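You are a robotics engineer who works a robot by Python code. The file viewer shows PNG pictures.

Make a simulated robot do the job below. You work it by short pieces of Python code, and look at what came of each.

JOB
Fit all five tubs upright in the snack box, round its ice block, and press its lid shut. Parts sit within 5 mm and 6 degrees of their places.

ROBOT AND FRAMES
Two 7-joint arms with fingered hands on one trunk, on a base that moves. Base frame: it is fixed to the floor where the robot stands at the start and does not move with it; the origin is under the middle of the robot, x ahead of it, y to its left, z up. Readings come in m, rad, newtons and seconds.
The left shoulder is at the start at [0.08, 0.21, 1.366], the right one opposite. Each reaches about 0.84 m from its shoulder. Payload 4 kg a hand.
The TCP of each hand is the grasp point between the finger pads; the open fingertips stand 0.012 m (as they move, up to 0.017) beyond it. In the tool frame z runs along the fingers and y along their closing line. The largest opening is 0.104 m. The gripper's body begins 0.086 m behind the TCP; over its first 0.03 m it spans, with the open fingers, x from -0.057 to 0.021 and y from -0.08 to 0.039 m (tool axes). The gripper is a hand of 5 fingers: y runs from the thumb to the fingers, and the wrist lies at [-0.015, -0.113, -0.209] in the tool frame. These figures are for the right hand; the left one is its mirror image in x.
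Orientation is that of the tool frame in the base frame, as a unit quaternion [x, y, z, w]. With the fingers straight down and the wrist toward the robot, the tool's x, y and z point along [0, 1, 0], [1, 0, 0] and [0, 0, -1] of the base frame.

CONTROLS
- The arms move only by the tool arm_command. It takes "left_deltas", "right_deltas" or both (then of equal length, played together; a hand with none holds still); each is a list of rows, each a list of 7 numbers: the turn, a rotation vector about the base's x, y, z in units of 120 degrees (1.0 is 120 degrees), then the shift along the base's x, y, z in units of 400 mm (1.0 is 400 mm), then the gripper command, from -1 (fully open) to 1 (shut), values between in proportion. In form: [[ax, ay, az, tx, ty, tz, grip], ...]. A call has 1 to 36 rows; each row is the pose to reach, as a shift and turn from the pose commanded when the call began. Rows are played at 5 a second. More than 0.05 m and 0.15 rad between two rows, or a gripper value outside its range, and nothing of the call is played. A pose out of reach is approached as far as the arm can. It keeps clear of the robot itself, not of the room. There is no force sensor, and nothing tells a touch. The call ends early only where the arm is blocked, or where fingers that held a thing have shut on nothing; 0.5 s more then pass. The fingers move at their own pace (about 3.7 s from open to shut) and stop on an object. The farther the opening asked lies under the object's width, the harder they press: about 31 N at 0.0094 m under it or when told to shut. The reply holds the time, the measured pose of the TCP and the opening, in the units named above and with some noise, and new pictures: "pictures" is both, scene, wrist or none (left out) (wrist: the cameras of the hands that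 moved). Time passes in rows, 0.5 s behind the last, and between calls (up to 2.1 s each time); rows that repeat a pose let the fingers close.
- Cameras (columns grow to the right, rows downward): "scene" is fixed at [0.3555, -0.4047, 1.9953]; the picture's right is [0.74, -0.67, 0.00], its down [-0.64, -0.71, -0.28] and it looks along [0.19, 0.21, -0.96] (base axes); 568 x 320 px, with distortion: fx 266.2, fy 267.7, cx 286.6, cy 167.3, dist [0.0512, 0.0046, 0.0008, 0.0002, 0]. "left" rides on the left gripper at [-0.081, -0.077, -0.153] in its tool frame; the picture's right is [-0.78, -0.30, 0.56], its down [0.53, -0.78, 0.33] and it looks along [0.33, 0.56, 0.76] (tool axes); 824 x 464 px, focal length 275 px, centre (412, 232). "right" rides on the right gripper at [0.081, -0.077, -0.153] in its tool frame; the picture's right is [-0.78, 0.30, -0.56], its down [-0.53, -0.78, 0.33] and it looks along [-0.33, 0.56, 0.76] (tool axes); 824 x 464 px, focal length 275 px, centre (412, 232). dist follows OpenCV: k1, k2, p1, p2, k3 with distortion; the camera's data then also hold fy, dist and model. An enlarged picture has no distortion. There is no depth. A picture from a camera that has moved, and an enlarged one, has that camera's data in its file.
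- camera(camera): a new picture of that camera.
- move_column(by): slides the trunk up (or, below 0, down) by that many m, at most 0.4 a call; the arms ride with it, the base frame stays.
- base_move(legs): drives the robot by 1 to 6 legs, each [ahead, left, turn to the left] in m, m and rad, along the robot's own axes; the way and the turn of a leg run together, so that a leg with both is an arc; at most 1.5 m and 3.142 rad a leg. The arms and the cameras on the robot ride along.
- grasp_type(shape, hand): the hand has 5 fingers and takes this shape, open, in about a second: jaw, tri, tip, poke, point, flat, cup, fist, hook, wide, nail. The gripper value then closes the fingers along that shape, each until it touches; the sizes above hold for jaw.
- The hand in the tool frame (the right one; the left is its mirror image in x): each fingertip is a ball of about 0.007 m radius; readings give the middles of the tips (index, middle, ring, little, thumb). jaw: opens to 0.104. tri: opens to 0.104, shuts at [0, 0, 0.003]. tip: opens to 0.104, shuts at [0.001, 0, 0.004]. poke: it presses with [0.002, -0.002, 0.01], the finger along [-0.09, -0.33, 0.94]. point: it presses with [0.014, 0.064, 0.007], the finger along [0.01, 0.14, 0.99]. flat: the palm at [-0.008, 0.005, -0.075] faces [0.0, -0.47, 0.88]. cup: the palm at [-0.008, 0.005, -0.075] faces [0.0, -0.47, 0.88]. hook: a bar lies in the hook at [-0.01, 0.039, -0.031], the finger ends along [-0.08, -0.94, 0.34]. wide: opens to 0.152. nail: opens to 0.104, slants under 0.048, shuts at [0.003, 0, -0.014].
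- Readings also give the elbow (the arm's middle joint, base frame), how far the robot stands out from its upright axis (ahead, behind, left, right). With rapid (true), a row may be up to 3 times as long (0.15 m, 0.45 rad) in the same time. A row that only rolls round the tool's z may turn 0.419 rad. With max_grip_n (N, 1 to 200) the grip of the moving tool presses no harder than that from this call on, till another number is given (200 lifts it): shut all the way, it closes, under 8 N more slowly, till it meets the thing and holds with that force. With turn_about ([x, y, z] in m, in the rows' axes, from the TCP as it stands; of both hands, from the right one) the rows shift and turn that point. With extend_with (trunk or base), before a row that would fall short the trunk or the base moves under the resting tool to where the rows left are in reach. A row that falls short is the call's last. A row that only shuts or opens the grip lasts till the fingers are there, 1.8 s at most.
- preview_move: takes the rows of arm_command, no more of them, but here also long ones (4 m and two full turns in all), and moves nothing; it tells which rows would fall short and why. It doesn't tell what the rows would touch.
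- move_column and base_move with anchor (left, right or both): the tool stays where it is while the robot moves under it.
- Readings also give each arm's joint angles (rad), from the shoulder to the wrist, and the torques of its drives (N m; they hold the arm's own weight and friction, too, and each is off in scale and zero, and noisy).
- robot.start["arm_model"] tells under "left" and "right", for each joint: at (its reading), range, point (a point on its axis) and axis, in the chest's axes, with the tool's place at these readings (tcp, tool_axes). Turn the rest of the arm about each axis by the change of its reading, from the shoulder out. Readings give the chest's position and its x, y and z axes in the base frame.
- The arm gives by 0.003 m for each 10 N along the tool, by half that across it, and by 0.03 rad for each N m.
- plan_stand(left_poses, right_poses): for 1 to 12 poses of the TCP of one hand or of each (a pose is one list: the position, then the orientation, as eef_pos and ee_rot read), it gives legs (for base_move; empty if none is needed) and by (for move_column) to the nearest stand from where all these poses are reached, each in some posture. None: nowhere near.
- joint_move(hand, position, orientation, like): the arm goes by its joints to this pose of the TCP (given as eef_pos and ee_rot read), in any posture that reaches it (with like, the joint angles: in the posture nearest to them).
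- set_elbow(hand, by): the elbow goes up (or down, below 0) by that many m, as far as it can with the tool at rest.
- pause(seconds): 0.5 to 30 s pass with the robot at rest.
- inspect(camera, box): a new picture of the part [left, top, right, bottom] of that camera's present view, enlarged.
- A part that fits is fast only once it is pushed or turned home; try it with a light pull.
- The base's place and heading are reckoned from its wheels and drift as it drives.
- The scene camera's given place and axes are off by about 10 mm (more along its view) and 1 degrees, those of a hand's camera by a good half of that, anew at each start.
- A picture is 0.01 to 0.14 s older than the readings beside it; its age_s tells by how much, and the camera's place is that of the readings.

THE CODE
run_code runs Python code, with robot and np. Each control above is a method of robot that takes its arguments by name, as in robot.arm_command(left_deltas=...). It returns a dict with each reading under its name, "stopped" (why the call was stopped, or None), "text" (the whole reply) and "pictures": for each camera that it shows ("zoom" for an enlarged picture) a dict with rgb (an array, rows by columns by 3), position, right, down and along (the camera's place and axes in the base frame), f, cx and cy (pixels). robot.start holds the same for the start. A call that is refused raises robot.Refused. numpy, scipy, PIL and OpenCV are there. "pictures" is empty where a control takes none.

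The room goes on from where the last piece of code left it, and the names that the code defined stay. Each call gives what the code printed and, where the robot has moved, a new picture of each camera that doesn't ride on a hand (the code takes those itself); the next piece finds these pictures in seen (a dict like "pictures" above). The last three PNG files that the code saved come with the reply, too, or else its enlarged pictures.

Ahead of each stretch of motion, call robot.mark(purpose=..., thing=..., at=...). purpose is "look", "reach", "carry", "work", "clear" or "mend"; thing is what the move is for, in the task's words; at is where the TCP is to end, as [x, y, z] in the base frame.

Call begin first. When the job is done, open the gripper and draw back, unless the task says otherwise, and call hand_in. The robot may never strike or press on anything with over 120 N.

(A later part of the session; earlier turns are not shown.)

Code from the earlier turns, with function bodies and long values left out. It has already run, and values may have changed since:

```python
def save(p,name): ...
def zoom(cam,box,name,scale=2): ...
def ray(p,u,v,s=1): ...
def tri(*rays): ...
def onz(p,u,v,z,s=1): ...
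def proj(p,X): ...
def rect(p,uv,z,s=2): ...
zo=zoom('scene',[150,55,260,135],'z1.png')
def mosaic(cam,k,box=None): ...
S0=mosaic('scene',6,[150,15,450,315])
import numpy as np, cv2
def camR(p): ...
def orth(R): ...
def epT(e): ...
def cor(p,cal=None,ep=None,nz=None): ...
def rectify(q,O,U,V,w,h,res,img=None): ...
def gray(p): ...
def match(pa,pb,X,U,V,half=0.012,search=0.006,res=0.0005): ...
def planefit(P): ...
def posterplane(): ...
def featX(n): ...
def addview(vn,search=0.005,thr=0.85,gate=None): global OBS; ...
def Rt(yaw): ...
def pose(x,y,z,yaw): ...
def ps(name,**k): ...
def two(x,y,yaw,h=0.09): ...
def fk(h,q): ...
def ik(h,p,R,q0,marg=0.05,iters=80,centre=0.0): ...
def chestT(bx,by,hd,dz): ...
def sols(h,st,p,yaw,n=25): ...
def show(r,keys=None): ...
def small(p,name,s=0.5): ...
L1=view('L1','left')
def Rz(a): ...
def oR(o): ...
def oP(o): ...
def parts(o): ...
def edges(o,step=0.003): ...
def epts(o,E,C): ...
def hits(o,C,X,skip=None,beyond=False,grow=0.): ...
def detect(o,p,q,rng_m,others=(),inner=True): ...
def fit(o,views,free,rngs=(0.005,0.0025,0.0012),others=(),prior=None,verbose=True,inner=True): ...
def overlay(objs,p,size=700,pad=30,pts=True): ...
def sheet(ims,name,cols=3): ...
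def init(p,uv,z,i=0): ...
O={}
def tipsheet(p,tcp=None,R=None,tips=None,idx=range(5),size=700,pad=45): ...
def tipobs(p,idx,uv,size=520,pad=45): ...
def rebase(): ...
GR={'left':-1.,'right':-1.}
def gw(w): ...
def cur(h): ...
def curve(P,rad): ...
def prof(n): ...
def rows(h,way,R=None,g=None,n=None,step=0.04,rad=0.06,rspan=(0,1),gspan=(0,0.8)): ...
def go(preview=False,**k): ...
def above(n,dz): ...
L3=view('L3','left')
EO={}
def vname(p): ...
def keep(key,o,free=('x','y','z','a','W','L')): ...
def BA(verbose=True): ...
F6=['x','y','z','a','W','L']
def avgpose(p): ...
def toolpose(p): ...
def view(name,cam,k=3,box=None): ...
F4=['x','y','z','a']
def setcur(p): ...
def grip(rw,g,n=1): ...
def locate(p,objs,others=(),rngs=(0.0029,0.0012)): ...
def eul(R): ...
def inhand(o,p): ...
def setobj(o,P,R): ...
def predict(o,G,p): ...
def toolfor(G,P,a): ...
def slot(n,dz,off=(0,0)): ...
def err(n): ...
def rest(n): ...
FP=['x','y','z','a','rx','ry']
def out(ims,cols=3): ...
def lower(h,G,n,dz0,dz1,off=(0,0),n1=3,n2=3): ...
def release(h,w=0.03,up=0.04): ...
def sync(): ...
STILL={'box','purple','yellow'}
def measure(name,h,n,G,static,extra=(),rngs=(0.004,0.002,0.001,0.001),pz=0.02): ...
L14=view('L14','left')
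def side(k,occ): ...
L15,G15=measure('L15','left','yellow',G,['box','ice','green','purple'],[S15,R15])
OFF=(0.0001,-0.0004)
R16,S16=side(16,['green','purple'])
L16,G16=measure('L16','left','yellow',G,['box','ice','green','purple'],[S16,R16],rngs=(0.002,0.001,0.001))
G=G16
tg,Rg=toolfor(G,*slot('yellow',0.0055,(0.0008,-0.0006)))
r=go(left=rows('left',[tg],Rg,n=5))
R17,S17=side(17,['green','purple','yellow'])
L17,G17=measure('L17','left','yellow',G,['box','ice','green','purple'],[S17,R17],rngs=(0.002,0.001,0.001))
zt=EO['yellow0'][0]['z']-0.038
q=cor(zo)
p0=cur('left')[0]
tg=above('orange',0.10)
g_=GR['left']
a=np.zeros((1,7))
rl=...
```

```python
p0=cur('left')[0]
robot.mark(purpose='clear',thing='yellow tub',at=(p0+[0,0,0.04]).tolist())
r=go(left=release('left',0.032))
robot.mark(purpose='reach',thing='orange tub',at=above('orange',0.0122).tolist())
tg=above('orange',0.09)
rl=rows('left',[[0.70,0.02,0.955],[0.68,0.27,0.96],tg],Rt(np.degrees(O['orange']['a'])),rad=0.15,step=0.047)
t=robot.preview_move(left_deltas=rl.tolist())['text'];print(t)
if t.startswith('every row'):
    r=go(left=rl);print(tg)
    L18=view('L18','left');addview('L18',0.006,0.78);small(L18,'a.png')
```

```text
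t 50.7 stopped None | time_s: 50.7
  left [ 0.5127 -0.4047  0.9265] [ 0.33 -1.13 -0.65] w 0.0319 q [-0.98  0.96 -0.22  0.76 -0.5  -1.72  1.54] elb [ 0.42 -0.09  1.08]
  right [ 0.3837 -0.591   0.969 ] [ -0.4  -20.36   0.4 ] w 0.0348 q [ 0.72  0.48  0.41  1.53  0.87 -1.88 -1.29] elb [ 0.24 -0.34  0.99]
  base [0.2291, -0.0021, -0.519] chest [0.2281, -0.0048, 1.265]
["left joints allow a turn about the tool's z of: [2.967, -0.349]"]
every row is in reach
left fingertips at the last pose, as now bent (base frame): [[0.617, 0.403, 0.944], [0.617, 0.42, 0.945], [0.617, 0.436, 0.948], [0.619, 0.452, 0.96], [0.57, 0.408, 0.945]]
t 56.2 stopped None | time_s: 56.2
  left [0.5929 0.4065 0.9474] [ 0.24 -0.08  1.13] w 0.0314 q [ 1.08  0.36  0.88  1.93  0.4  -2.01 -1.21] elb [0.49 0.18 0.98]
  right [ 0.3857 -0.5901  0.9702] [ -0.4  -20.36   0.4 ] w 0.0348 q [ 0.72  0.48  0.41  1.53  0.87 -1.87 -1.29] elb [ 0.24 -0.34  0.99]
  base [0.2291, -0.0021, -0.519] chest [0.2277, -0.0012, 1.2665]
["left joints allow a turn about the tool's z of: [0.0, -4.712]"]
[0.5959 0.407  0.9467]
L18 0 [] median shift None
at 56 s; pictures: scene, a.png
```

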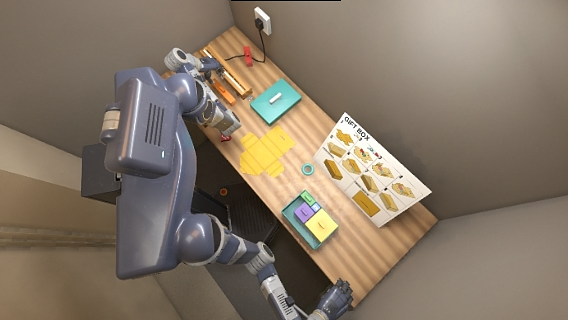

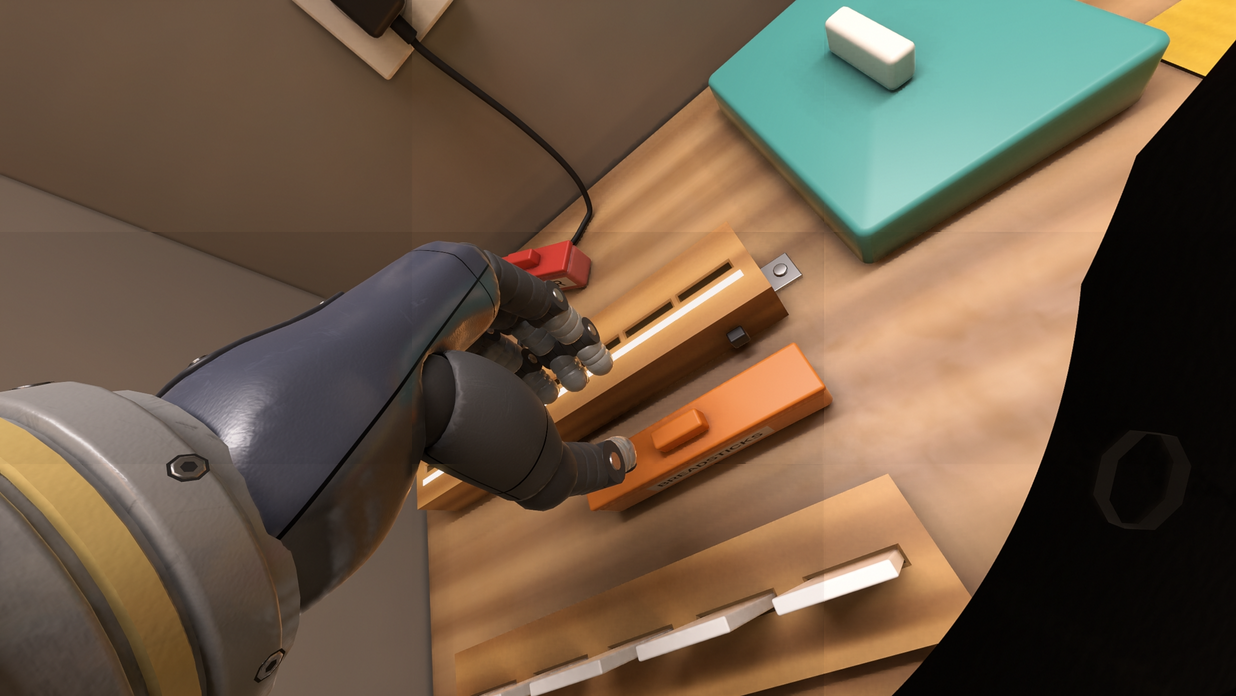

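```python
O['lid'].update(H=0.037,len=1,z=zt+0.037,r=0.004)
fit(O['lid'],[S0,L1,L3,L14,L18],['x','y','z','a','W','L'],(0.003,0.002),inner=False);fit(O['lid'],[S0,L1,L3,L14,L18],['x','y','z','a','W','L','H','r'],(0.0012,0.001),inner=False);keep('lid0',O['lid'],F6+['H','r'])
fit(O['orange'],[S0,L18],F4,(0.003,0.002,0.0012,0.001),inner=False);keep('orange0',O['orange'],F4)
fit(O['red'],[S0,L18],F4,(0.003,0.002,0.0012),inner=False);keep('red0',O['red'],F4)
STILL|={'lid','orange','red'}
BA(['L3','L14','L15','L16','L17','L18','R13','S0']);rebase();sync()
print('card top',tri(ray(cor(zo),618,385,2),ray(cor(L18),897,566,.5)),tri(ray(cor(zo),578,338,2),ray(cor(L18),777,607,.5)))
out([overlay([O['orange']],L18,640),overlay([O['lid']],L18,640),overlay([O['lid']],S0,640)])
```

```text
lid x=0.7623 y=0.1879 z=0.8557 a=-88.71 W=0.1512 L=0.2167 | [(54, 0.28), (30, 0.49), (14, 0.15), (7, 2.61), (20, 0.16)]
lid x=0.7612 y=0.1877 z=0.8573 a=-88.82 W=0.1529 L=0.2203 H=0.0420 r=0.0082 | [(109, 0.28), (56, 0.59), (30, 0.23), (18, 0.73), (38, 0.29)]
orange x=0.5960 y=0.4061 z=0.8577 a=1.07 | [(82, 0.28), (68, 0.17)]
red x=0.8255 y=0.4905 z=0.8579 a=-30.13 | [(106, 0.18), (51, 0.3)]
scene [-0.0056 -0.0026 -0.0227  0.0191 -0.0248 -0.0076] +- [0.0012 0.0012 0.0009 0.0009 0.001  0.0007]
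left [ 0.0058  0.0065 -0.0031 -0.0052  0.0089 -0.0003] +- [0.0005 0.0005 0.0007 0.0008 0.0007 0.0007]
right [-0.      0.0014  0.01    0.0103 -0.0058  0.0049] +- [0.0006 0.0005 0.0007 0.0007 0.0007 0.0006]
L3 [(2, 0.36), ('yellow0', 0.12), ('lid0', 0.22)] [-0.      0.0001 -0.0001 -0.0006 -0.0005 -0.0001]
L14 [(1, 0.06), ('lid0', 0.23)] [ 0.0002 -0.0003 -0.0006 -0.0002 -0.0004  0.0004]
L15 [(38, 0.1)] [ 0.0001 -0.0002 -0.0003 -0.      0.0004 -0.0004]
L16 [(38, 0.1)] [ 0.0003  0.0004 -0.0002 -0.0001  0.0003  0.0002]
L17 [(36, 0.12)] [ 0.0001 -0.0003 -0.      0.0006 -0.0001  0.0002]
L18 [('lid0', 0.16), ('orange0', 0.11), ('red0', 0.26)] [-0.0003  0.0001  0.0003 -0.0003 -0.0001 -0.0009]
R13 [(34, 0.07)] [ 0.0001  0.0002  0.0001 -0.0004  0.0001 -0.0001]
S0 [(92, 0.12), ('box0', 0.2), ('green0', 0.11), ('purple0', 0.16), ('yellow0', 0.32), ('lid0', 0.29), ('orange0', 0.07), ('red0', 0.2)] None
box0 [ 0.4936 -0.3499  0.8693  0.0046  0.1386  0.2065] +- [0.0005 0.0005 0.0007]
green0 [ 0.5826 -0.5693  0.8574 -0.2698] +- [0.0005 0.0005 0.0008]
purple0 [ 0.4965 -0.5674  0.8573 -0.0304] +- [0.0005 0.0005 0.0007]
yellow0 [0.7786 0.0109 0.8573 0.0047] +- [0.0006 0.0006 0.0008]
lid0 [ 0.7608  0.1877  0.8584 -1.5514  0.1541  0.2211  0.0429  0.0105] +- [0.0006 0.0006 0.001 ]
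orange0 [0.5957 0.4064 0.8574 0.0198] +- [0.0006 0.0006 0.0008]
red0 [ 0.8257  0.4911  0.8574 -0.5265] +- [0.0007 0.0007 0.0008]
card z 0.8214
rebase shift [-0.0006  0.0003  0.0005] rot [-0.0004  0.0001 -0.0005] scale 0.9994
card top (array([0.5007, 0.3336, 0.9296]), [0.0002, 0.0002]) (array([0.5009, 0.3731, 0.9319]), [0.0008, 0.0008])
at 56 s; pictures: o15.png
```

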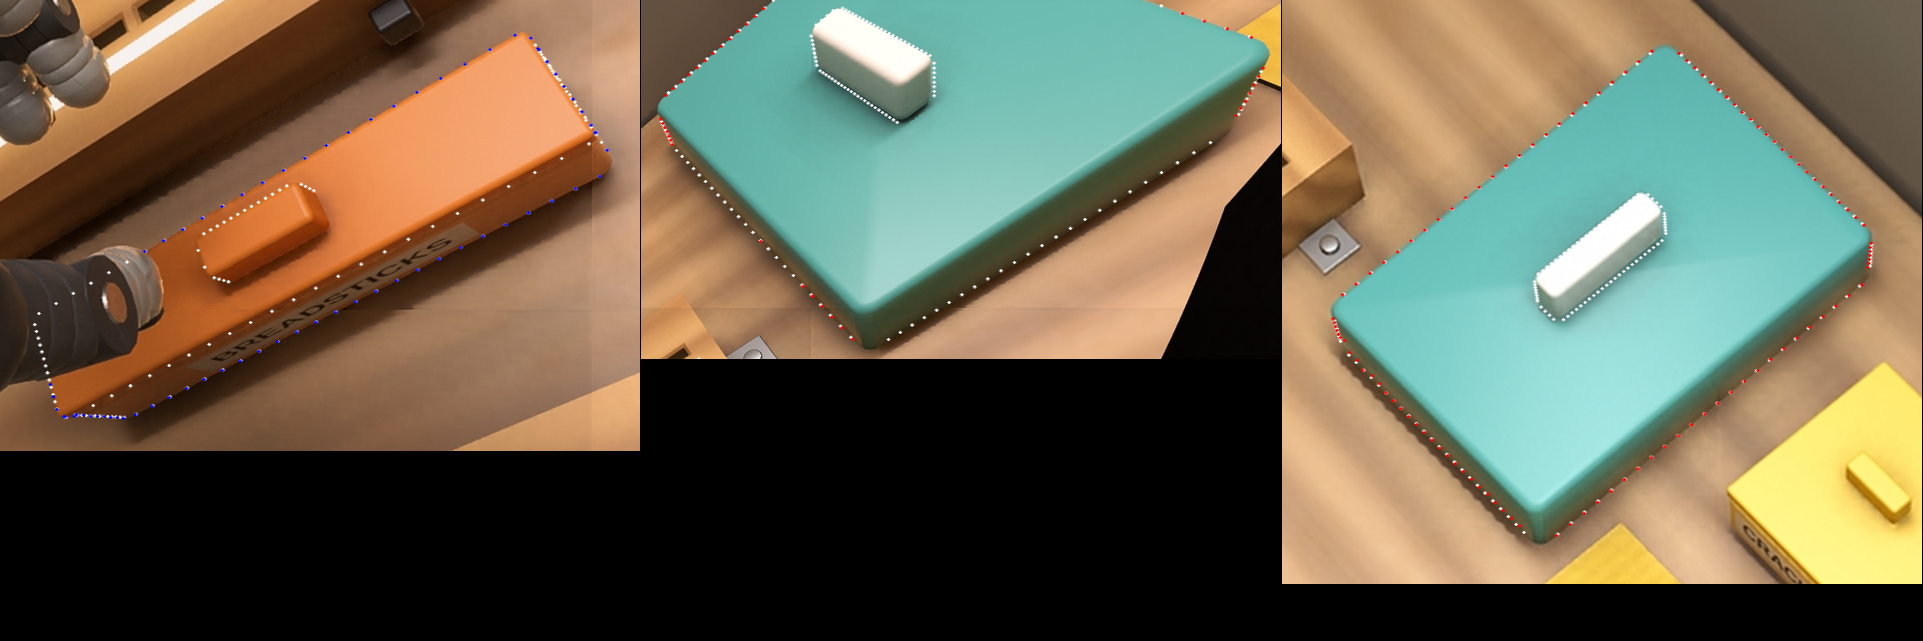

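```python
del EO['lid0'];STILL.discard('lid')
setcur(L18);tg=above('orange',0.0118)
rl=grip(rows('left',[tg],Rt(np.degrees(O['orange']['a'])),n=7),1.0,1)
t=robot.preview_move(left_deltas=rl.tolist())['text'];print(t)
if t.startswith('every row'):
    r=go(left=rl,max_grip_n=18);print(tg,r['left_fingertips'])
    L19=view('L19','left');locate(L19,[]);STILL.discard('orange')
    fit(O['orange'],[L19],['x','y','a'],(0.004,0.002,0.001));G19=inhand(O['orange'],L19)
    pp=dict(O['orange']);fit(pp,[L19],FP,(0.0012,0.001),prior=dict(rx=.03,ry=.03));inhand(pp,L19)
    out([overlay([pp],L19,900,pad=120)],1)
```

```text
every row is in reach
left fingertips at the last pose, as now bent (base frame): [[0.62, 0.401, 0.866], [0.62, 0.418, 0.867], [0.621, 0.435, 0.87], [0.622, 0.451, 0.882], [0.573, 0.407, 0.867]]
t 59.7 stopped None | time_s: 59.7
  left [0.5965 0.4074 0.8711] [-0.16  0.33  1.05] w 0.0116 q [ 0.99  0.17  0.91  1.78  0.5  -1.72 -1.24] elb [0.45 0.15 0.97]
  right [ 0.3856 -0.5903  0.9702] [ -0.4  -20.36   0.4 ] w 0.0348 q [ 0.72  0.48  0.41  1.53  0.87 -1.87 -1.29] elb [ 0.24 -0.34  0.99]
  base [0.2291, -0.0021, -0.519] chest [0.2274, -0.0014, 1.2665]
["left joints allow a turn about the tool's z of: [0.524, -4.712]"]
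[0.5957 0.4064 0.8692] [[-0.0056, 0.0119, 0.0039], [0.0111, 0.0133, 0.0032], [0.0264, 0.0085, 0.0013], [0.0432, 0.011, -0.0126], [-0.0002, -0.0117, 0.0016]]
locate L19 [0. 0. 0. 0. 0. 0.] [(0, 0)]
orange x=0.5989 y=0.4061 a=-1.93 | [(82, 0.5)]
tool [0.597  0.4073 0.8709] [-0.15  0.24  1.05] in hand [ 0.002  -0.0012 -0.0135] [ 0.16 -0.23 -2.98]
orange x=0.5992 y=0.4061 z=0.8585 a=-1.94 rx=0.04 ry=1.26 | [(80, 0.13)]
tool [0.597  0.4073 0.8709] [-0.15  0.24  1.05] in hand [ 0.0022 -0.0013 -0.0124] [ 0.16  1.03 -2.99]
at 60 s; pictures: scene, o16.png
```

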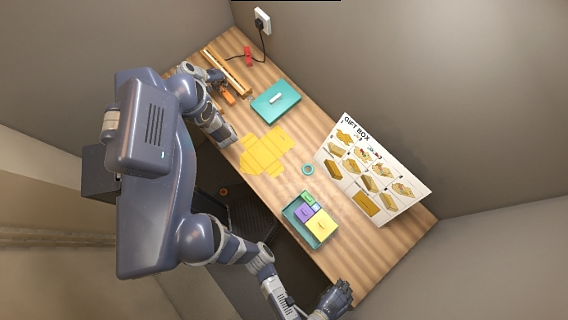

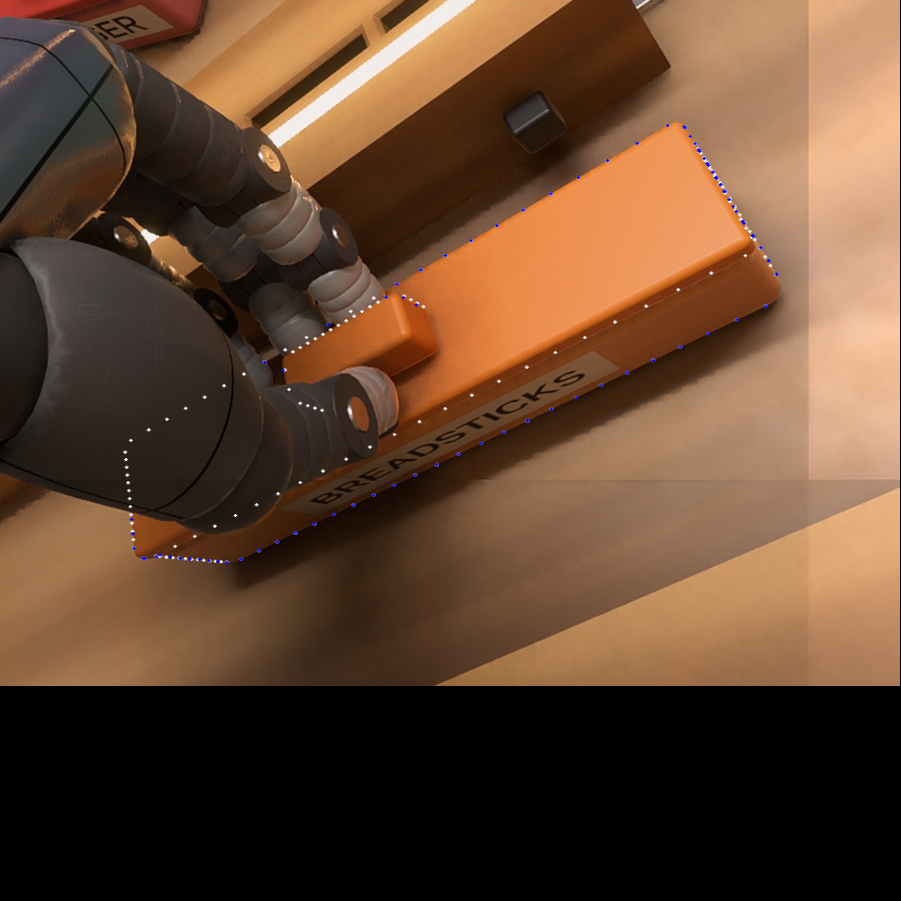

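```python
S19=view('S19','scene',6,[262,175,357,262]);O['yellow'].update(rx=0,ry=0,z=O['box']['z']+0.006)
for n in('yellow','purple','green'):
    O[n]['z']=O['box']['z']+0.006;fit(O[n],[S19],['x','y','a'],(0.002,0.001),[O[k] for k in('box','ice','green','purple','yellow') if k!=n],verbose=False);err(n)
G=G19;setcur(L19);OFF=(-0.0006,-0.0005)
tg,Rg=toolfor(G,*slot('orange',0.038+0.02,OFF));p0=cur('left')[0]
Rg=Rt(1.5)
rl=rows('left',[[p0[0],p0[1],0.94],[0.68,0.27,0.95],[0.69,0.02,0.96],[tg[0],tg[1],0.968],tg],Rg,rspan=(0.2,0.85),step=0.043,rad=0.06)
print(len(rl),rl[:6,3:6]*.4)
t=robot.preview_move(left_deltas=rl.tolist())['text'];print(t)
if t.startswith('every row'):
    robot.mark(purpose='carry',thing='orange tub',at=toolfor(G,*slot('orange',0.006))[0].tolist())
    r=go(left=rl);print(tg,r['left_fingertips'])
    R20,S20=side(20,['green','purple','yellow'])
    L20,G20=measure('L20','left','orange',G,['box','ice','green','purple','yellow'],[S20,R20],rngs=(0.007,0.004,0.002,0.001,0.001))
    out([overlay([O['orange'],O['box']],p,640,pad=40) for p in(L20,R20,S20)],3)
```

```text
yellow top off mm [ 1.4 -1.3  6. ] bottom off mm [  1.4  -1.3 -32. ] yaw -0.01 tilt [0. 0.]
purple top off mm [-1.   0.1  6. ] bottom off mm [ -1.    0.1 -32. ] yaw -0.19 tilt [0. 0.]
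green top off mm [ 0.4 -1.2  6. ] bottom off mm [  0.4  -1.2 -32. ] yaw 0.13 tilt [0. 0.]
25 [[ 0.      0.      0.0071]
 [ 0.0002 -0.0004  0.0282]
 [ 0.0083 -0.0137  0.0588]
 [ 0.0287 -0.0474  0.0724]
 [ 0.0505 -0.0836  0.0752]
 [ 0.0695 -0.1213  0.0777]]
every row is in reach
left fingertips at the last pose, as now bent (base frame): [[0.452, -0.372, 0.936], [0.454, -0.355, 0.936], [0.448, -0.34, 0.939], [0.45, -0.323, 0.952], [0.429, -0.367, 0.938]]
t 65.7 stopped None | time_s: 65.7
  left [ 0.4424 -0.3657  0.9401] [-0.24  0.08  1.3 ] w 0.0077 q [-1.22  0.85  0.04  0.99 -0.7  -1.87  1.53] elb [ 0.37 -0.07  1.05]
  right [ 0.3851 -0.5905  0.9693] [ -0.4  -20.36   0.4 ] w 0.0348 q [ 0.72  0.48  0.41  1.53  0.87 -1.88 -1.29] elb [ 0.24 -0.34  0.99]
  base [0.2291, -0.0021, -0.519] chest [0.2284, -0.0052, 1.2651]
["left joints allow a turn about the tool's z of: [3.665, -0.873]"]
[ 0.4401 -0.3665  0.9408] [[-0.0069, 0.0116, 0.0047], [0.0103, 0.0122, 0.0044], [0.0266, 0.0071, -0.0001], [0.0429, 0.0088, -0.0133], [-0.001, -0.0088, 0.0017]]
R20 34 ['ice'] median shift [0.0003 0.001 ]
locate R20 [-0.0005  0.0005 -0.0004 -0.0007 -0.0008  0.0002] [(68, 0.12), (4, 0.21)]
L20 41 [] median shift [-0.0008  0.    ]
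locate L20 [ 0.0008  0.0001 -0.0005  0.0008  0.0001 -0.0001] [(82, 0.2), (30, 0.11)]
orange top off mm [ 0.8 -0.3 57.7] bottom off mm [ 0.9 -0.4 19.8] yaw -2.01 tilt [-0.09 -0.15]
orange x=0.4439 y=-0.3678 z=0.9279 a=-1.62 rx=0.75 ry=2.70 | [(81, 0.27), (31, 0.25), (58, 0.39)]
tool [ 0.4414 -0.3662  0.9405] [-0.25  0.09  1.23] in hand [ 0.0025 -0.0016 -0.0126] [ 0.92  2.64 -2.82]
orange top off mm [ 1.3 -0.6 58.7] bottom off mm [-0.5 -0.1 20.7] yaw -1.88 tilt [0.75 2.7 ]
at 66 s; pictures: scene, o17.png
```

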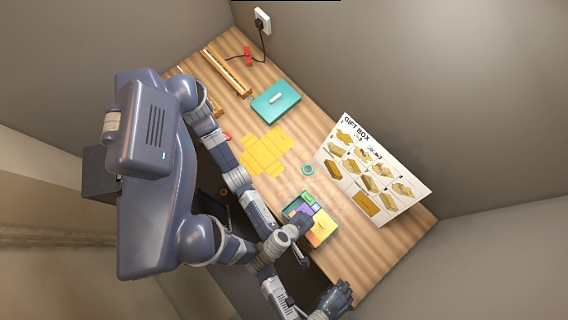

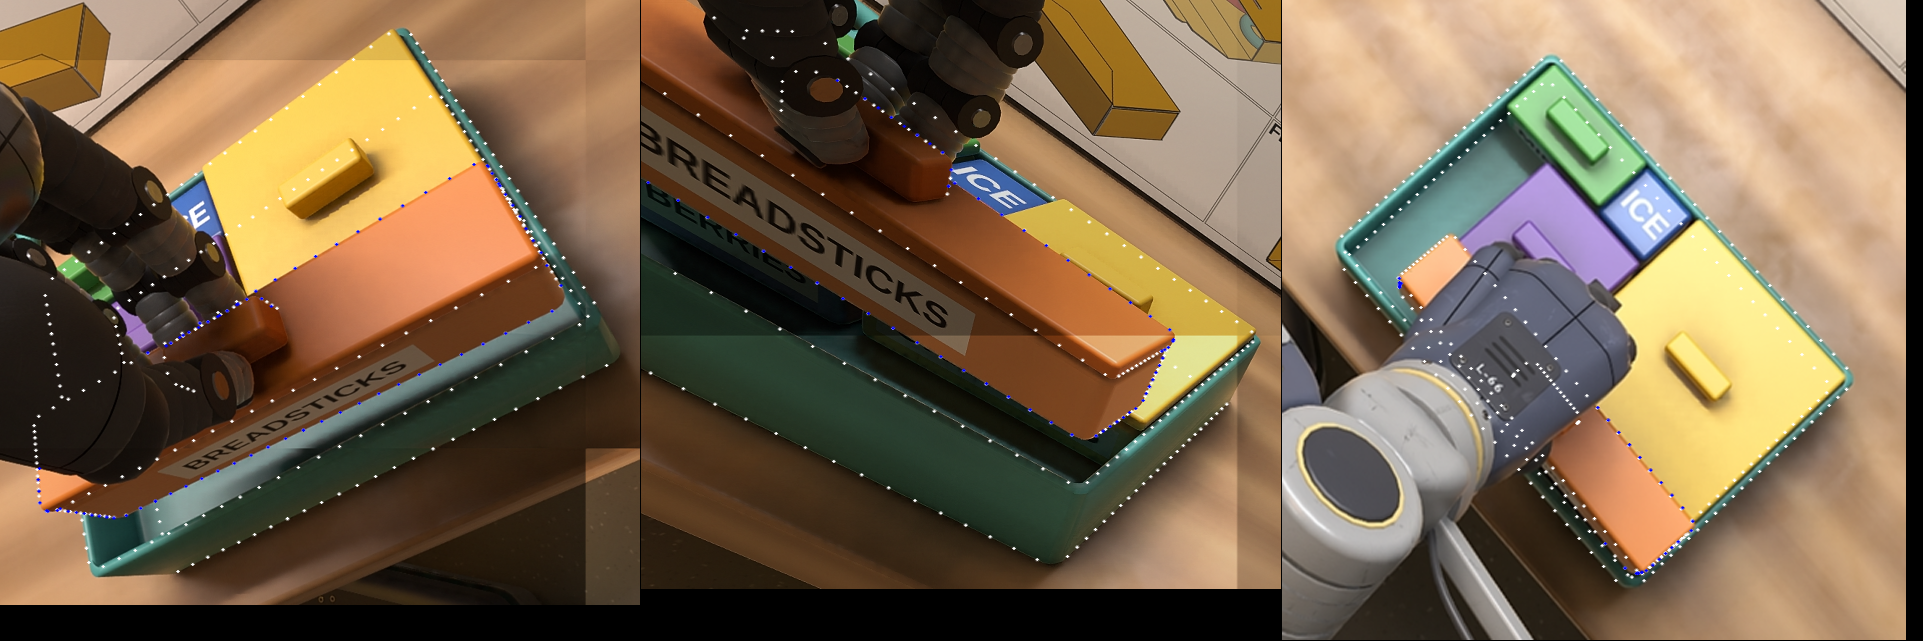

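```python
G=G20;setcur(L20);OFF=(-0.0005,0.0)
tg,Rg=toolfor(G,*slot('orange',0.0455,OFF))
r=go(left=rows('left',[tg],Rg,n=4,rspan=(0,0.8)));print(tg,r['left_fingertips'],r['left_joint torques'])
IN=['box','ice','green','purple','yellow']
R21,S21=side(21,IN[2:]+['orange'])
L21,G21=measure('L21','left','orange',G,IN,[S21,R21],rngs=(0.003,0.002,0.001,0.001))
out([overlay([O['orange']],p,640,pad=40) for p in(L21,R21,S21)],3)
```

```text
t 66.9 stopped None | time_s: 66.9
  left [ 0.4391 -0.3654  0.927 ] [-0.81 -2.82  3.18] w 0.0077 q [-1.24  0.84  0.02  0.94 -0.73 -1.86  1.62] elb [ 0.36 -0.07  1.05]
  right [ 0.3852 -0.5906  0.9693] [ -0.4  -20.36   0.4 ] w 0.0348 q [ 0.72  0.48  0.41  1.53  0.87 -1.88 -1.29] elb [ 0.24 -0.34  0.99]
  base [0.2291, -0.0021, -0.519] chest [0.2284, -0.0053, 1.2651]
["left joints allow a turn about the tool's z of: [3.665, -0.873]"]
[ 0.439  -0.3655  0.9272] [[-0.0069, 0.0116, 0.0047], [0.0113, 0.0126, 0.0041], [0.0266, 0.0071, -0.0001], [0.0429, 0.0088, -0.0133], [-0.001, -0.0088, 0.0017]] [-0.07, 13.53, -0.76, 4.68, -0.84, 0.06, -0.12]
R21 34 ['ice'] median shift [0.0004 0.0011]
locate R21 [-0.0006  0.0004 -0.0005 -0.0008 -0.0008  0.0002] [(68, 0.16), (4, 0.23)]
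L21 38 [] median shift [0.0002 0.0008]
locate L21 [ 0.0002  0.0007  0.0005 -0.     -0.0003  0.0011] [(76, 0.17), (30, 0.1)]
orange top off mm [-0.8  0.8 44.7] bottom off mm [-0.7  1.   6.7] yaw 0.02 tilt [ 0.28 -0.14]
orange x=0.4417 y=-0.3662 z=0.9141 a=0.59 rx=0.55 ry=0.02 | [(78, 0.27), (49, 0.26), (55, 0.21)]
tool [ 0.4387 -0.3648  0.9264] [-0.77 -2.75  3.14] in hand [ 0.0024 -0.0015 -0.0125] [ 1.2   2.8  -2.52]
orange top off mm [-0.9  0.9 44.8] bottom off mm [-0.9  1.2  6.8] yaw 0.33 tilt [0.55 0.02]
at 67 s; pictures: scene, o18.png
```

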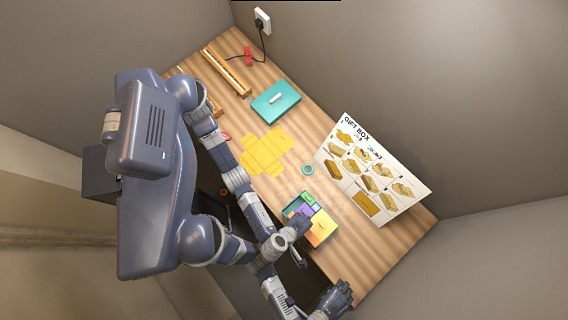

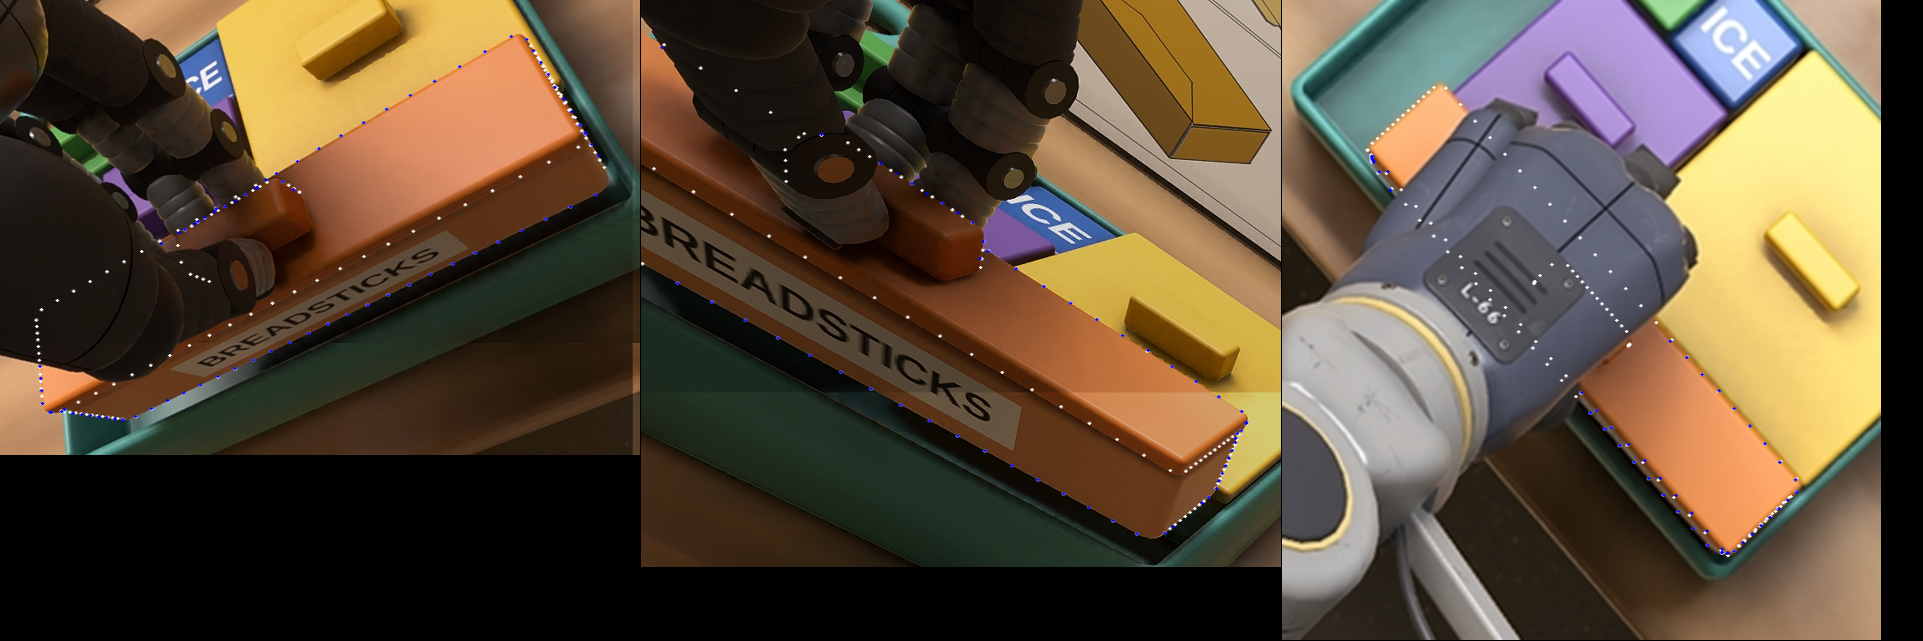

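```python
G=G21;setcur(L21);OFF=(-0.0002,0.0)
tg,Rg=toolfor(G,*slot('orange',0.032,OFF))
rl=rows('left',[tg],Rg,n=3,rspan=(0,0.3));rl[:,3:5]=rl[-1,3:5]
r=go(left=rl);print(tg,r['left_fingertips'],r['left_joint torques'])
R22,S22=side(22,IN[2:]+['orange'])
L22,G22=measure('L22','left','orange',G,IN,[S22,R22],rngs=(0.003,0.002,0.001,0.001))
out([overlay([O['orange']],p,640,pad=40) for p in(L22,R22)],2)
```

```text
t 67.8 stopped None | time_s: 67.8
  left [ 0.4408 -0.3668  0.9149] [-1.46 -2.8   3.36] w 0.0077 q [-1.24  0.83  0.03  0.92 -0.73 -1.82  1.65] elb [ 0.36 -0.06  1.05]
  right [ 0.3851 -0.5906  0.9693] [ -0.4  -20.36   0.4 ] w 0.0348 q [ 0.72  0.48  0.41  1.53  0.87 -1.88 -1.29] elb [ 0.24 -0.34  0.99]
  base [0.2291, -0.0021, -0.519] chest [0.2284, -0.0053, 1.2651]
["left joints allow a turn about the tool's z of: [3.665, -0.698]"]
[ 0.4394 -0.3655  0.9136] [[-0.0069, 0.0116, 0.0047], [0.0113, 0.0126, 0.0041], [0.0266, 0.0071, -0.0001], [0.0429, 0.0088, -0.0133], [-0.001, -0.0088, 0.0017]] [0.07, 13.46, -0.85, 4.94, -0.83, 0.08, -0.09]
R22 33 [] median shift [0.0004 0.001 ]
locate R22 [-0.0005  0.0005 -0.0003 -0.0003 -0.0011  0.0001] [(66, 0.12), (4, 0.1)]
L22 35 [] median shift [-0.0003  0.0009]
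locate L22 [0.0002 0.0008 0.0002 0.0003 0.001  0.0011] [(70, 0.2), (32, 0.13)]
orange top off mm [ 0.  -0.9 32.6] bottom off mm [ 0.  -0.9 -5.4] yaw 0.35 tilt [-0.05 -0.  ]
orange x=0.4427 y=-0.3681 z=0.9019 a=0.69 rx=0.03 ry=0.14 | [(71, 0.24), (39, 0.24), (33, 0.42)]
tool [ 0.4395 -0.3664  0.9143] [-1.37 -2.74  3.19] in hand [ 0.0025 -0.0015 -0.0126] [ 1.29  2.94 -2.44]
orange top off mm [ 0.1 -0.9 32.6] bottom off mm [-0.  -0.9 -5.4] yaw 0.42 tilt [0.03 0.14]
at 68 s; pictures: scene, o19.png
```

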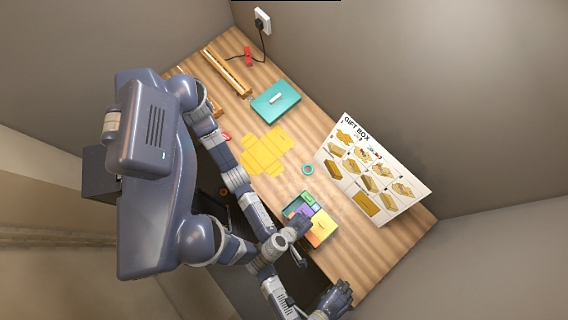

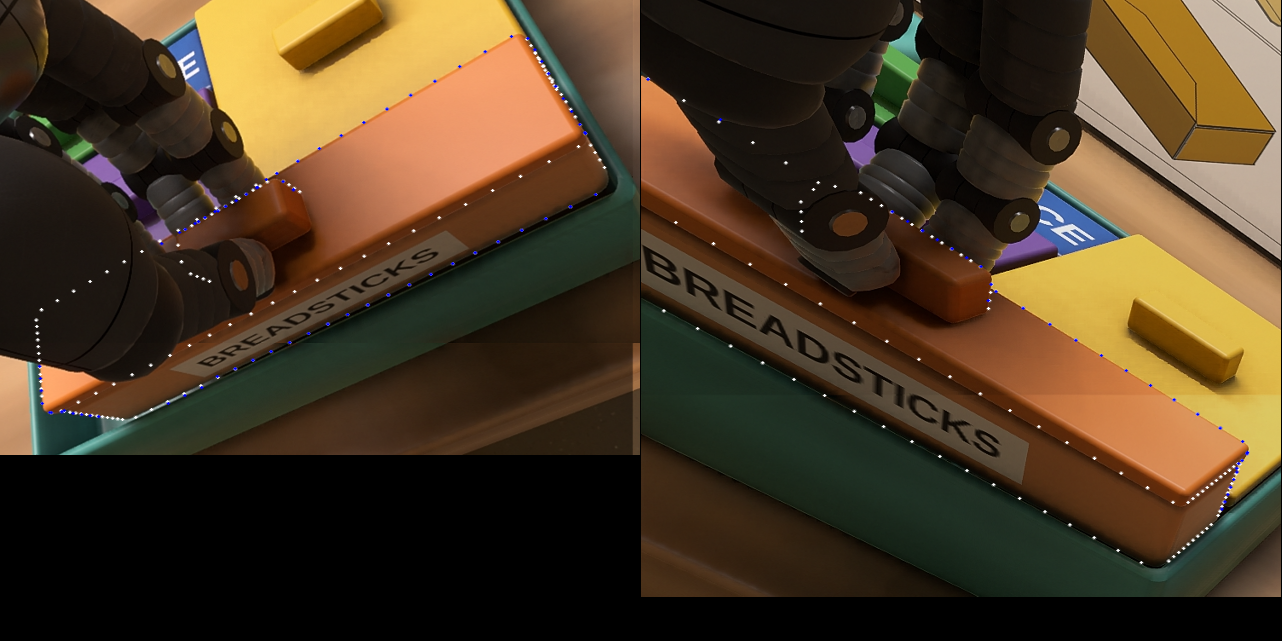

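```python
G=G22;setcur(L22);tg,Rg=toolfor(G,*slot('orange',0.0055,(-0.0003,-0.0006)))
r=go(left=rows('left',[tg],Rg,n=5));print(tg,r['left_fingertips'],r['left_joint torques'])
R23,S23=side(23,IN[2:]+['orange'])
L23,G23=measure('L23','left','orange',G,IN,[S23,R23],rngs=(0.002,0.001,0.001))
out([overlay([O['orange']],p,640,pad=40) for p in(L23,R23)],2)
```

```text
t 69.3 stopped None | time_s: 69.3
  left [ 0.4384 -0.3658  0.888 ] [-1.44 -2.64  2.71] w 0.0075 q [-1.24  0.8   0.03  0.87 -0.72 -1.77  1.69] elb [ 0.36 -0.06  1.04]
  right [ 0.3851 -0.5906  0.9693] [ -0.4  -20.36   0.4 ] w 0.0348 q [ 0.72  0.48  0.41  1.53  0.87 -1.88 -1.29] elb [ 0.24 -0.34  0.99]
  base [0.2291, -0.0021, -0.519] chest [0.2284, -0.0052, 1.2651]
["left joints allow a turn about the tool's z of: [3.665, -0.698]"]
[ 0.4392 -0.366   0.8872] [[-0.0069, 0.0116, 0.0047], [0.0113, 0.0126, 0.0041], [0.0266, 0.0071, -0.0001], [0.0429, 0.0088, -0.0133], [-0.0013, -0.0086, 0.0023]] [0.11, 13.0, -0.73, 3.89, -0.59, -0.03, -0.17]
R23 33 [] median shift [0.0004 0.001 ]
locate R23 [-0.0005  0.0006 -0.0002 -0.0003 -0.001   0.0002] [(66, 0.12), (4, 0.18)]
L23 33 [] median shift [-0.0002  0.0001]
locate L23 [ 0.0007  0.0004 -0.0005  0.0002 -0.0005  0.    ] [(66, 0.24), (32, 0.1)]
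orange top off mm [-1.5 -0.2  6. ] bottom off mm [ -1.6  -0.2 -32. ] yaw -0.1 tilt [0.03 0.13]
orange x=0.4415 y=-0.3673 z=0.8752 a=0.35 rx=0.13 ry=0.06 | [(41, 0.18), (37, 0.19), (28, 0.17)]
tool [ 0.438  -0.3657  0.8877] [-1.38 -2.75  2.67] in hand [ 0.0028 -0.0015 -0.0127] [ 1.41  2.86 -2.26]
orange top off mm [-1.1 -0.2  5.9] bottom off mm [ -1.2  -0.1 -32.1] yaw 0.09 tilt [0.13 0.06]
at 69 s; pictures: scene, o20.png
```

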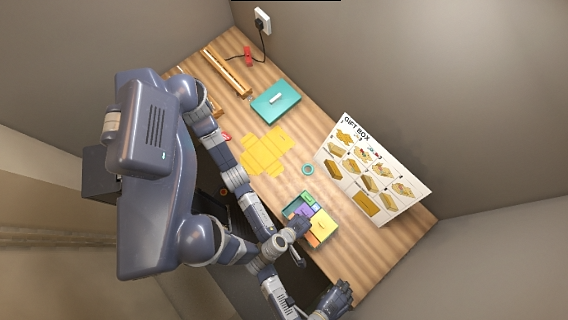

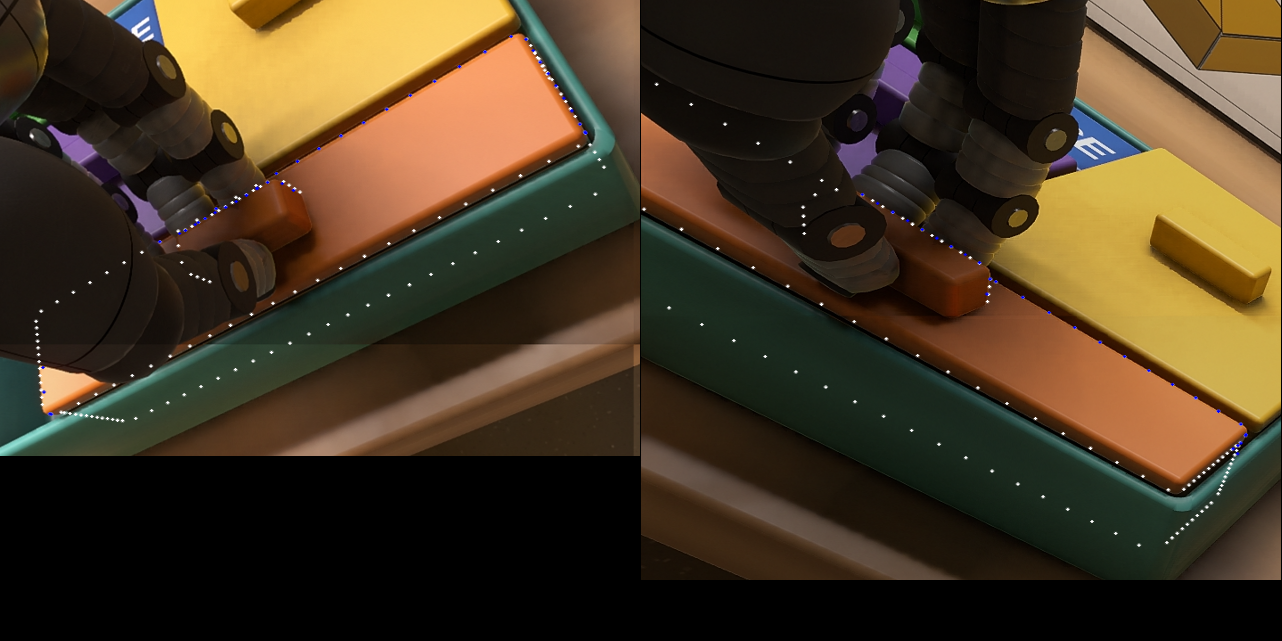

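```python
qs,ql=cor(S0),cor(L18)
print('plug foot',tri(ray(qs,661,110),ray(ql,412,40,.5)))
print('cord bend',tri(ray(qs,685,289),ray(ql,590,215,.5)))
print('socket corner',tri(ray(qs,712,134),ray(ql,448,8,.5)))
cs=[(668,140),(676,175),(683,205),(688,240),(689,265)]
cl=np.array([(412,40),(450,72),(490,102),(530,132),(565,165),(585,195),(590,215)]);cl=np.c_[np.interp(np.linspace(0,6,200),range(7),cl[:,0]),np.interp(np.linspace(0,6,200),range(7),cl[:,1])]
for u in cs:
    print(min((tri(ray(qs,*u),ray(ql,*w,.5)) for w in cl),key=lambda a:a[1][0]))
zt=EO['red0'][0]['z']-.038
print('table corner',onz(qs,513,79,zt),'wall foot',onz(qs,700,238,zt),'cord on table',onz(qs,570,251,zt+.003),onz(qs,614,267,zt+.003))
z=zoom('scene',[232,40,270,72],'z1.png')
```

```text
plug foot (array([0.8786, 0.4233, 1.0249]), [0.0008, 0.0008])
cord bend (array([0.8785, 0.4269, 0.8145]), [0.0002, 0.0002])
socket corner (array([0.9001, 0.3913, 1.0141]), [0.004, 0.004])
(array([0.8804, 0.4216, 0.9932]), [0.0001, 0.0001])
(array([0.8798, 0.4163, 0.9604]), [0.0001, 0.0001])
(array([0.8792, 0.4116, 0.9312]), [0.0, 0.0])
(array([0.8773, 0.4086, 0.8941]), [0.0001, 0.0001])
(array([0.8762, 0.4109, 0.8619]), [0.0, 0.0])
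table corner [0.9073 0.7164 0.8194] wall foot [0.9219 0.4568 0.8194] cord on table [0.8237 0.5231 0.8224] [0.8424 0.4826 0.8224]
z1.png {'position': array([ 0.3555, -0.4047,  1.9953]), 'right': array([ 0.7434, -0.6688,  0.    ]), 'down': array([-0.6414, -0.713 , -0.2832]), 'along': array([ 0.1894,  0.2105, -0.9591]), 'f': 2720.7, 'cx': 645.0, 'cy': 1280.5, 'age_s': 0.032} (319, 568, 3)
at 69 s; pictures: z1.png
```

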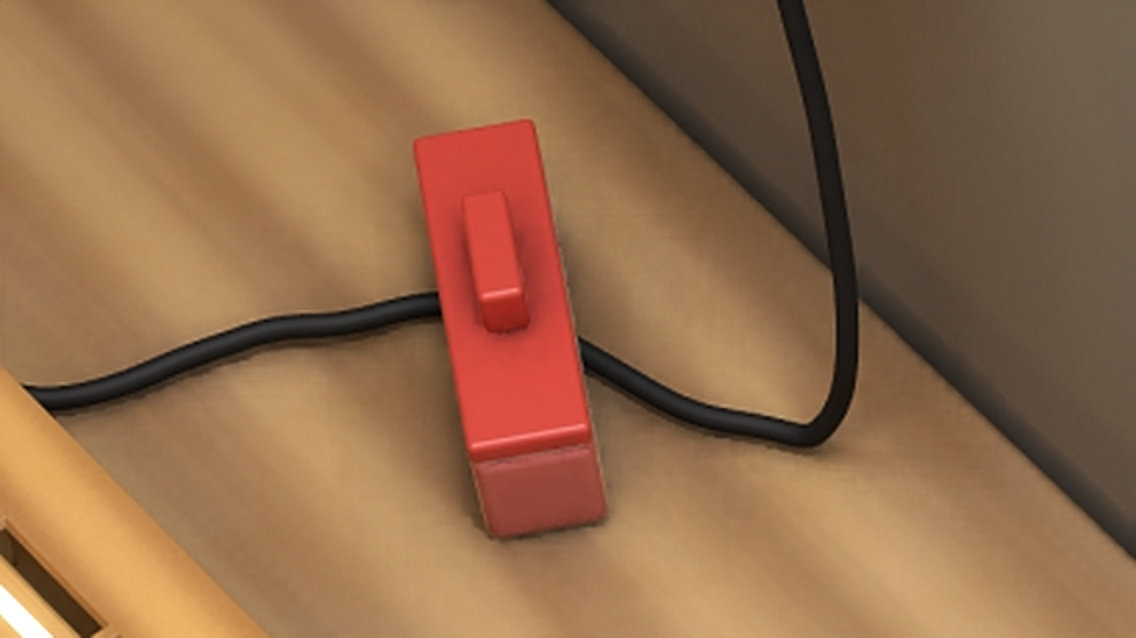

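```python
p0=cur('left')[0]
robot.mark(purpose='clear',thing='orange tub',at=(p0+[0,0,0.04]).tolist())
r=go(left=release('left',0.028))
robot.mark(purpose='reach',thing='red tub',at=above('red',0.012).tolist())
tg=above('red',0.06)+[-0.005,-0.001,0]
rl=rows('left',[[0.67,-0.02,0.955],[0.74,0.40,0.945],tg],Rt(np.degrees(O['red']['a'])),rad=0.15,step=0.047,rspan=(0.3,0.95))
t=robot.preview_move(left_deltas=rl.tolist())['text'];print(len(rl),t)
if t.startswith('every row'):
    r=go(left=rl);print(tg)
    L24=view('L24','left');addview('L24',0.006,0.78);small(L24,'a.png')
    z=zoom('scene',[205,25,290,85],'z1.png')
```

```text
t 71.4 stopped None | time_s: 71.4
  left [ 0.4396 -0.3657  0.9267] [-1.28 -2.64  2.78] w 0.0261 q [-1.23  0.83  0.02  0.95 -0.73 -1.85  1.61] elb [ 0.36 -0.07  1.05]
  right [ 0.3851 -0.5905  0.9693] [ -0.4  -20.36   0.4 ] w 0.0348 q [ 0.72  0.48  0.41  1.53  0.87 -1.88 -1.29] elb [ 0.24 -0.34  0.99]
  base [0.2291, -0.0021, -0.519] chest [0.2283, -0.0052, 1.2651]
["left joints allow a turn about the tool's z of: [3.665, -0.873]"]
24 every row is in reach
left fingertips at the last pose, as now bent (base frame): [[0.834, 0.474, 0.913], [0.843, 0.488, 0.913], [0.851, 0.502, 0.917], [0.861, 0.515, 0.93], [0.8, 0.501, 0.914]]
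t 77.3 stopped None | time_s: 77.3
  left [0.82   0.4867 0.9178] [ -0.38  -0.44 -30.15] w 0.0265 q [ 1.18  1.04  0.74  0.71  0.03 -1.65 -1.61] elb [0.61 0.28 1.1 ]
  right [ 0.3853 -0.59    0.9699] [ -0.32 -20.28   0.39] w 0.0348 q [ 0.72  0.48  0.41  1.53  0.87 -1.87 -1.29] elb [ 0.24 -0.34  0.99]
  base [0.2291, -0.0021, -0.519] chest [0.2304, -0.0008, 1.266]
["left joints allow a turn about the tool's z of: [0.349, -3.142]"]
[0.8207 0.4901 0.9174]
L24 0 [] median shift None
z1.png {'position': array([ 0.3555, -0.4047,  1.9953]), 'right': array([ 0.7434, -0.6688,  0.    ]), 'down': array([-0.6414, -0.713 , -0.2832]), 'along': array([ 0.1894,  0.2105, -0.9591]), 'f': 1453.3, 'cx': 495.5, 'cy': 762.2, 'age_s': 0.03} (319, 568, 3)
at 77 s; pictures: scene, a.png, z1.png
```

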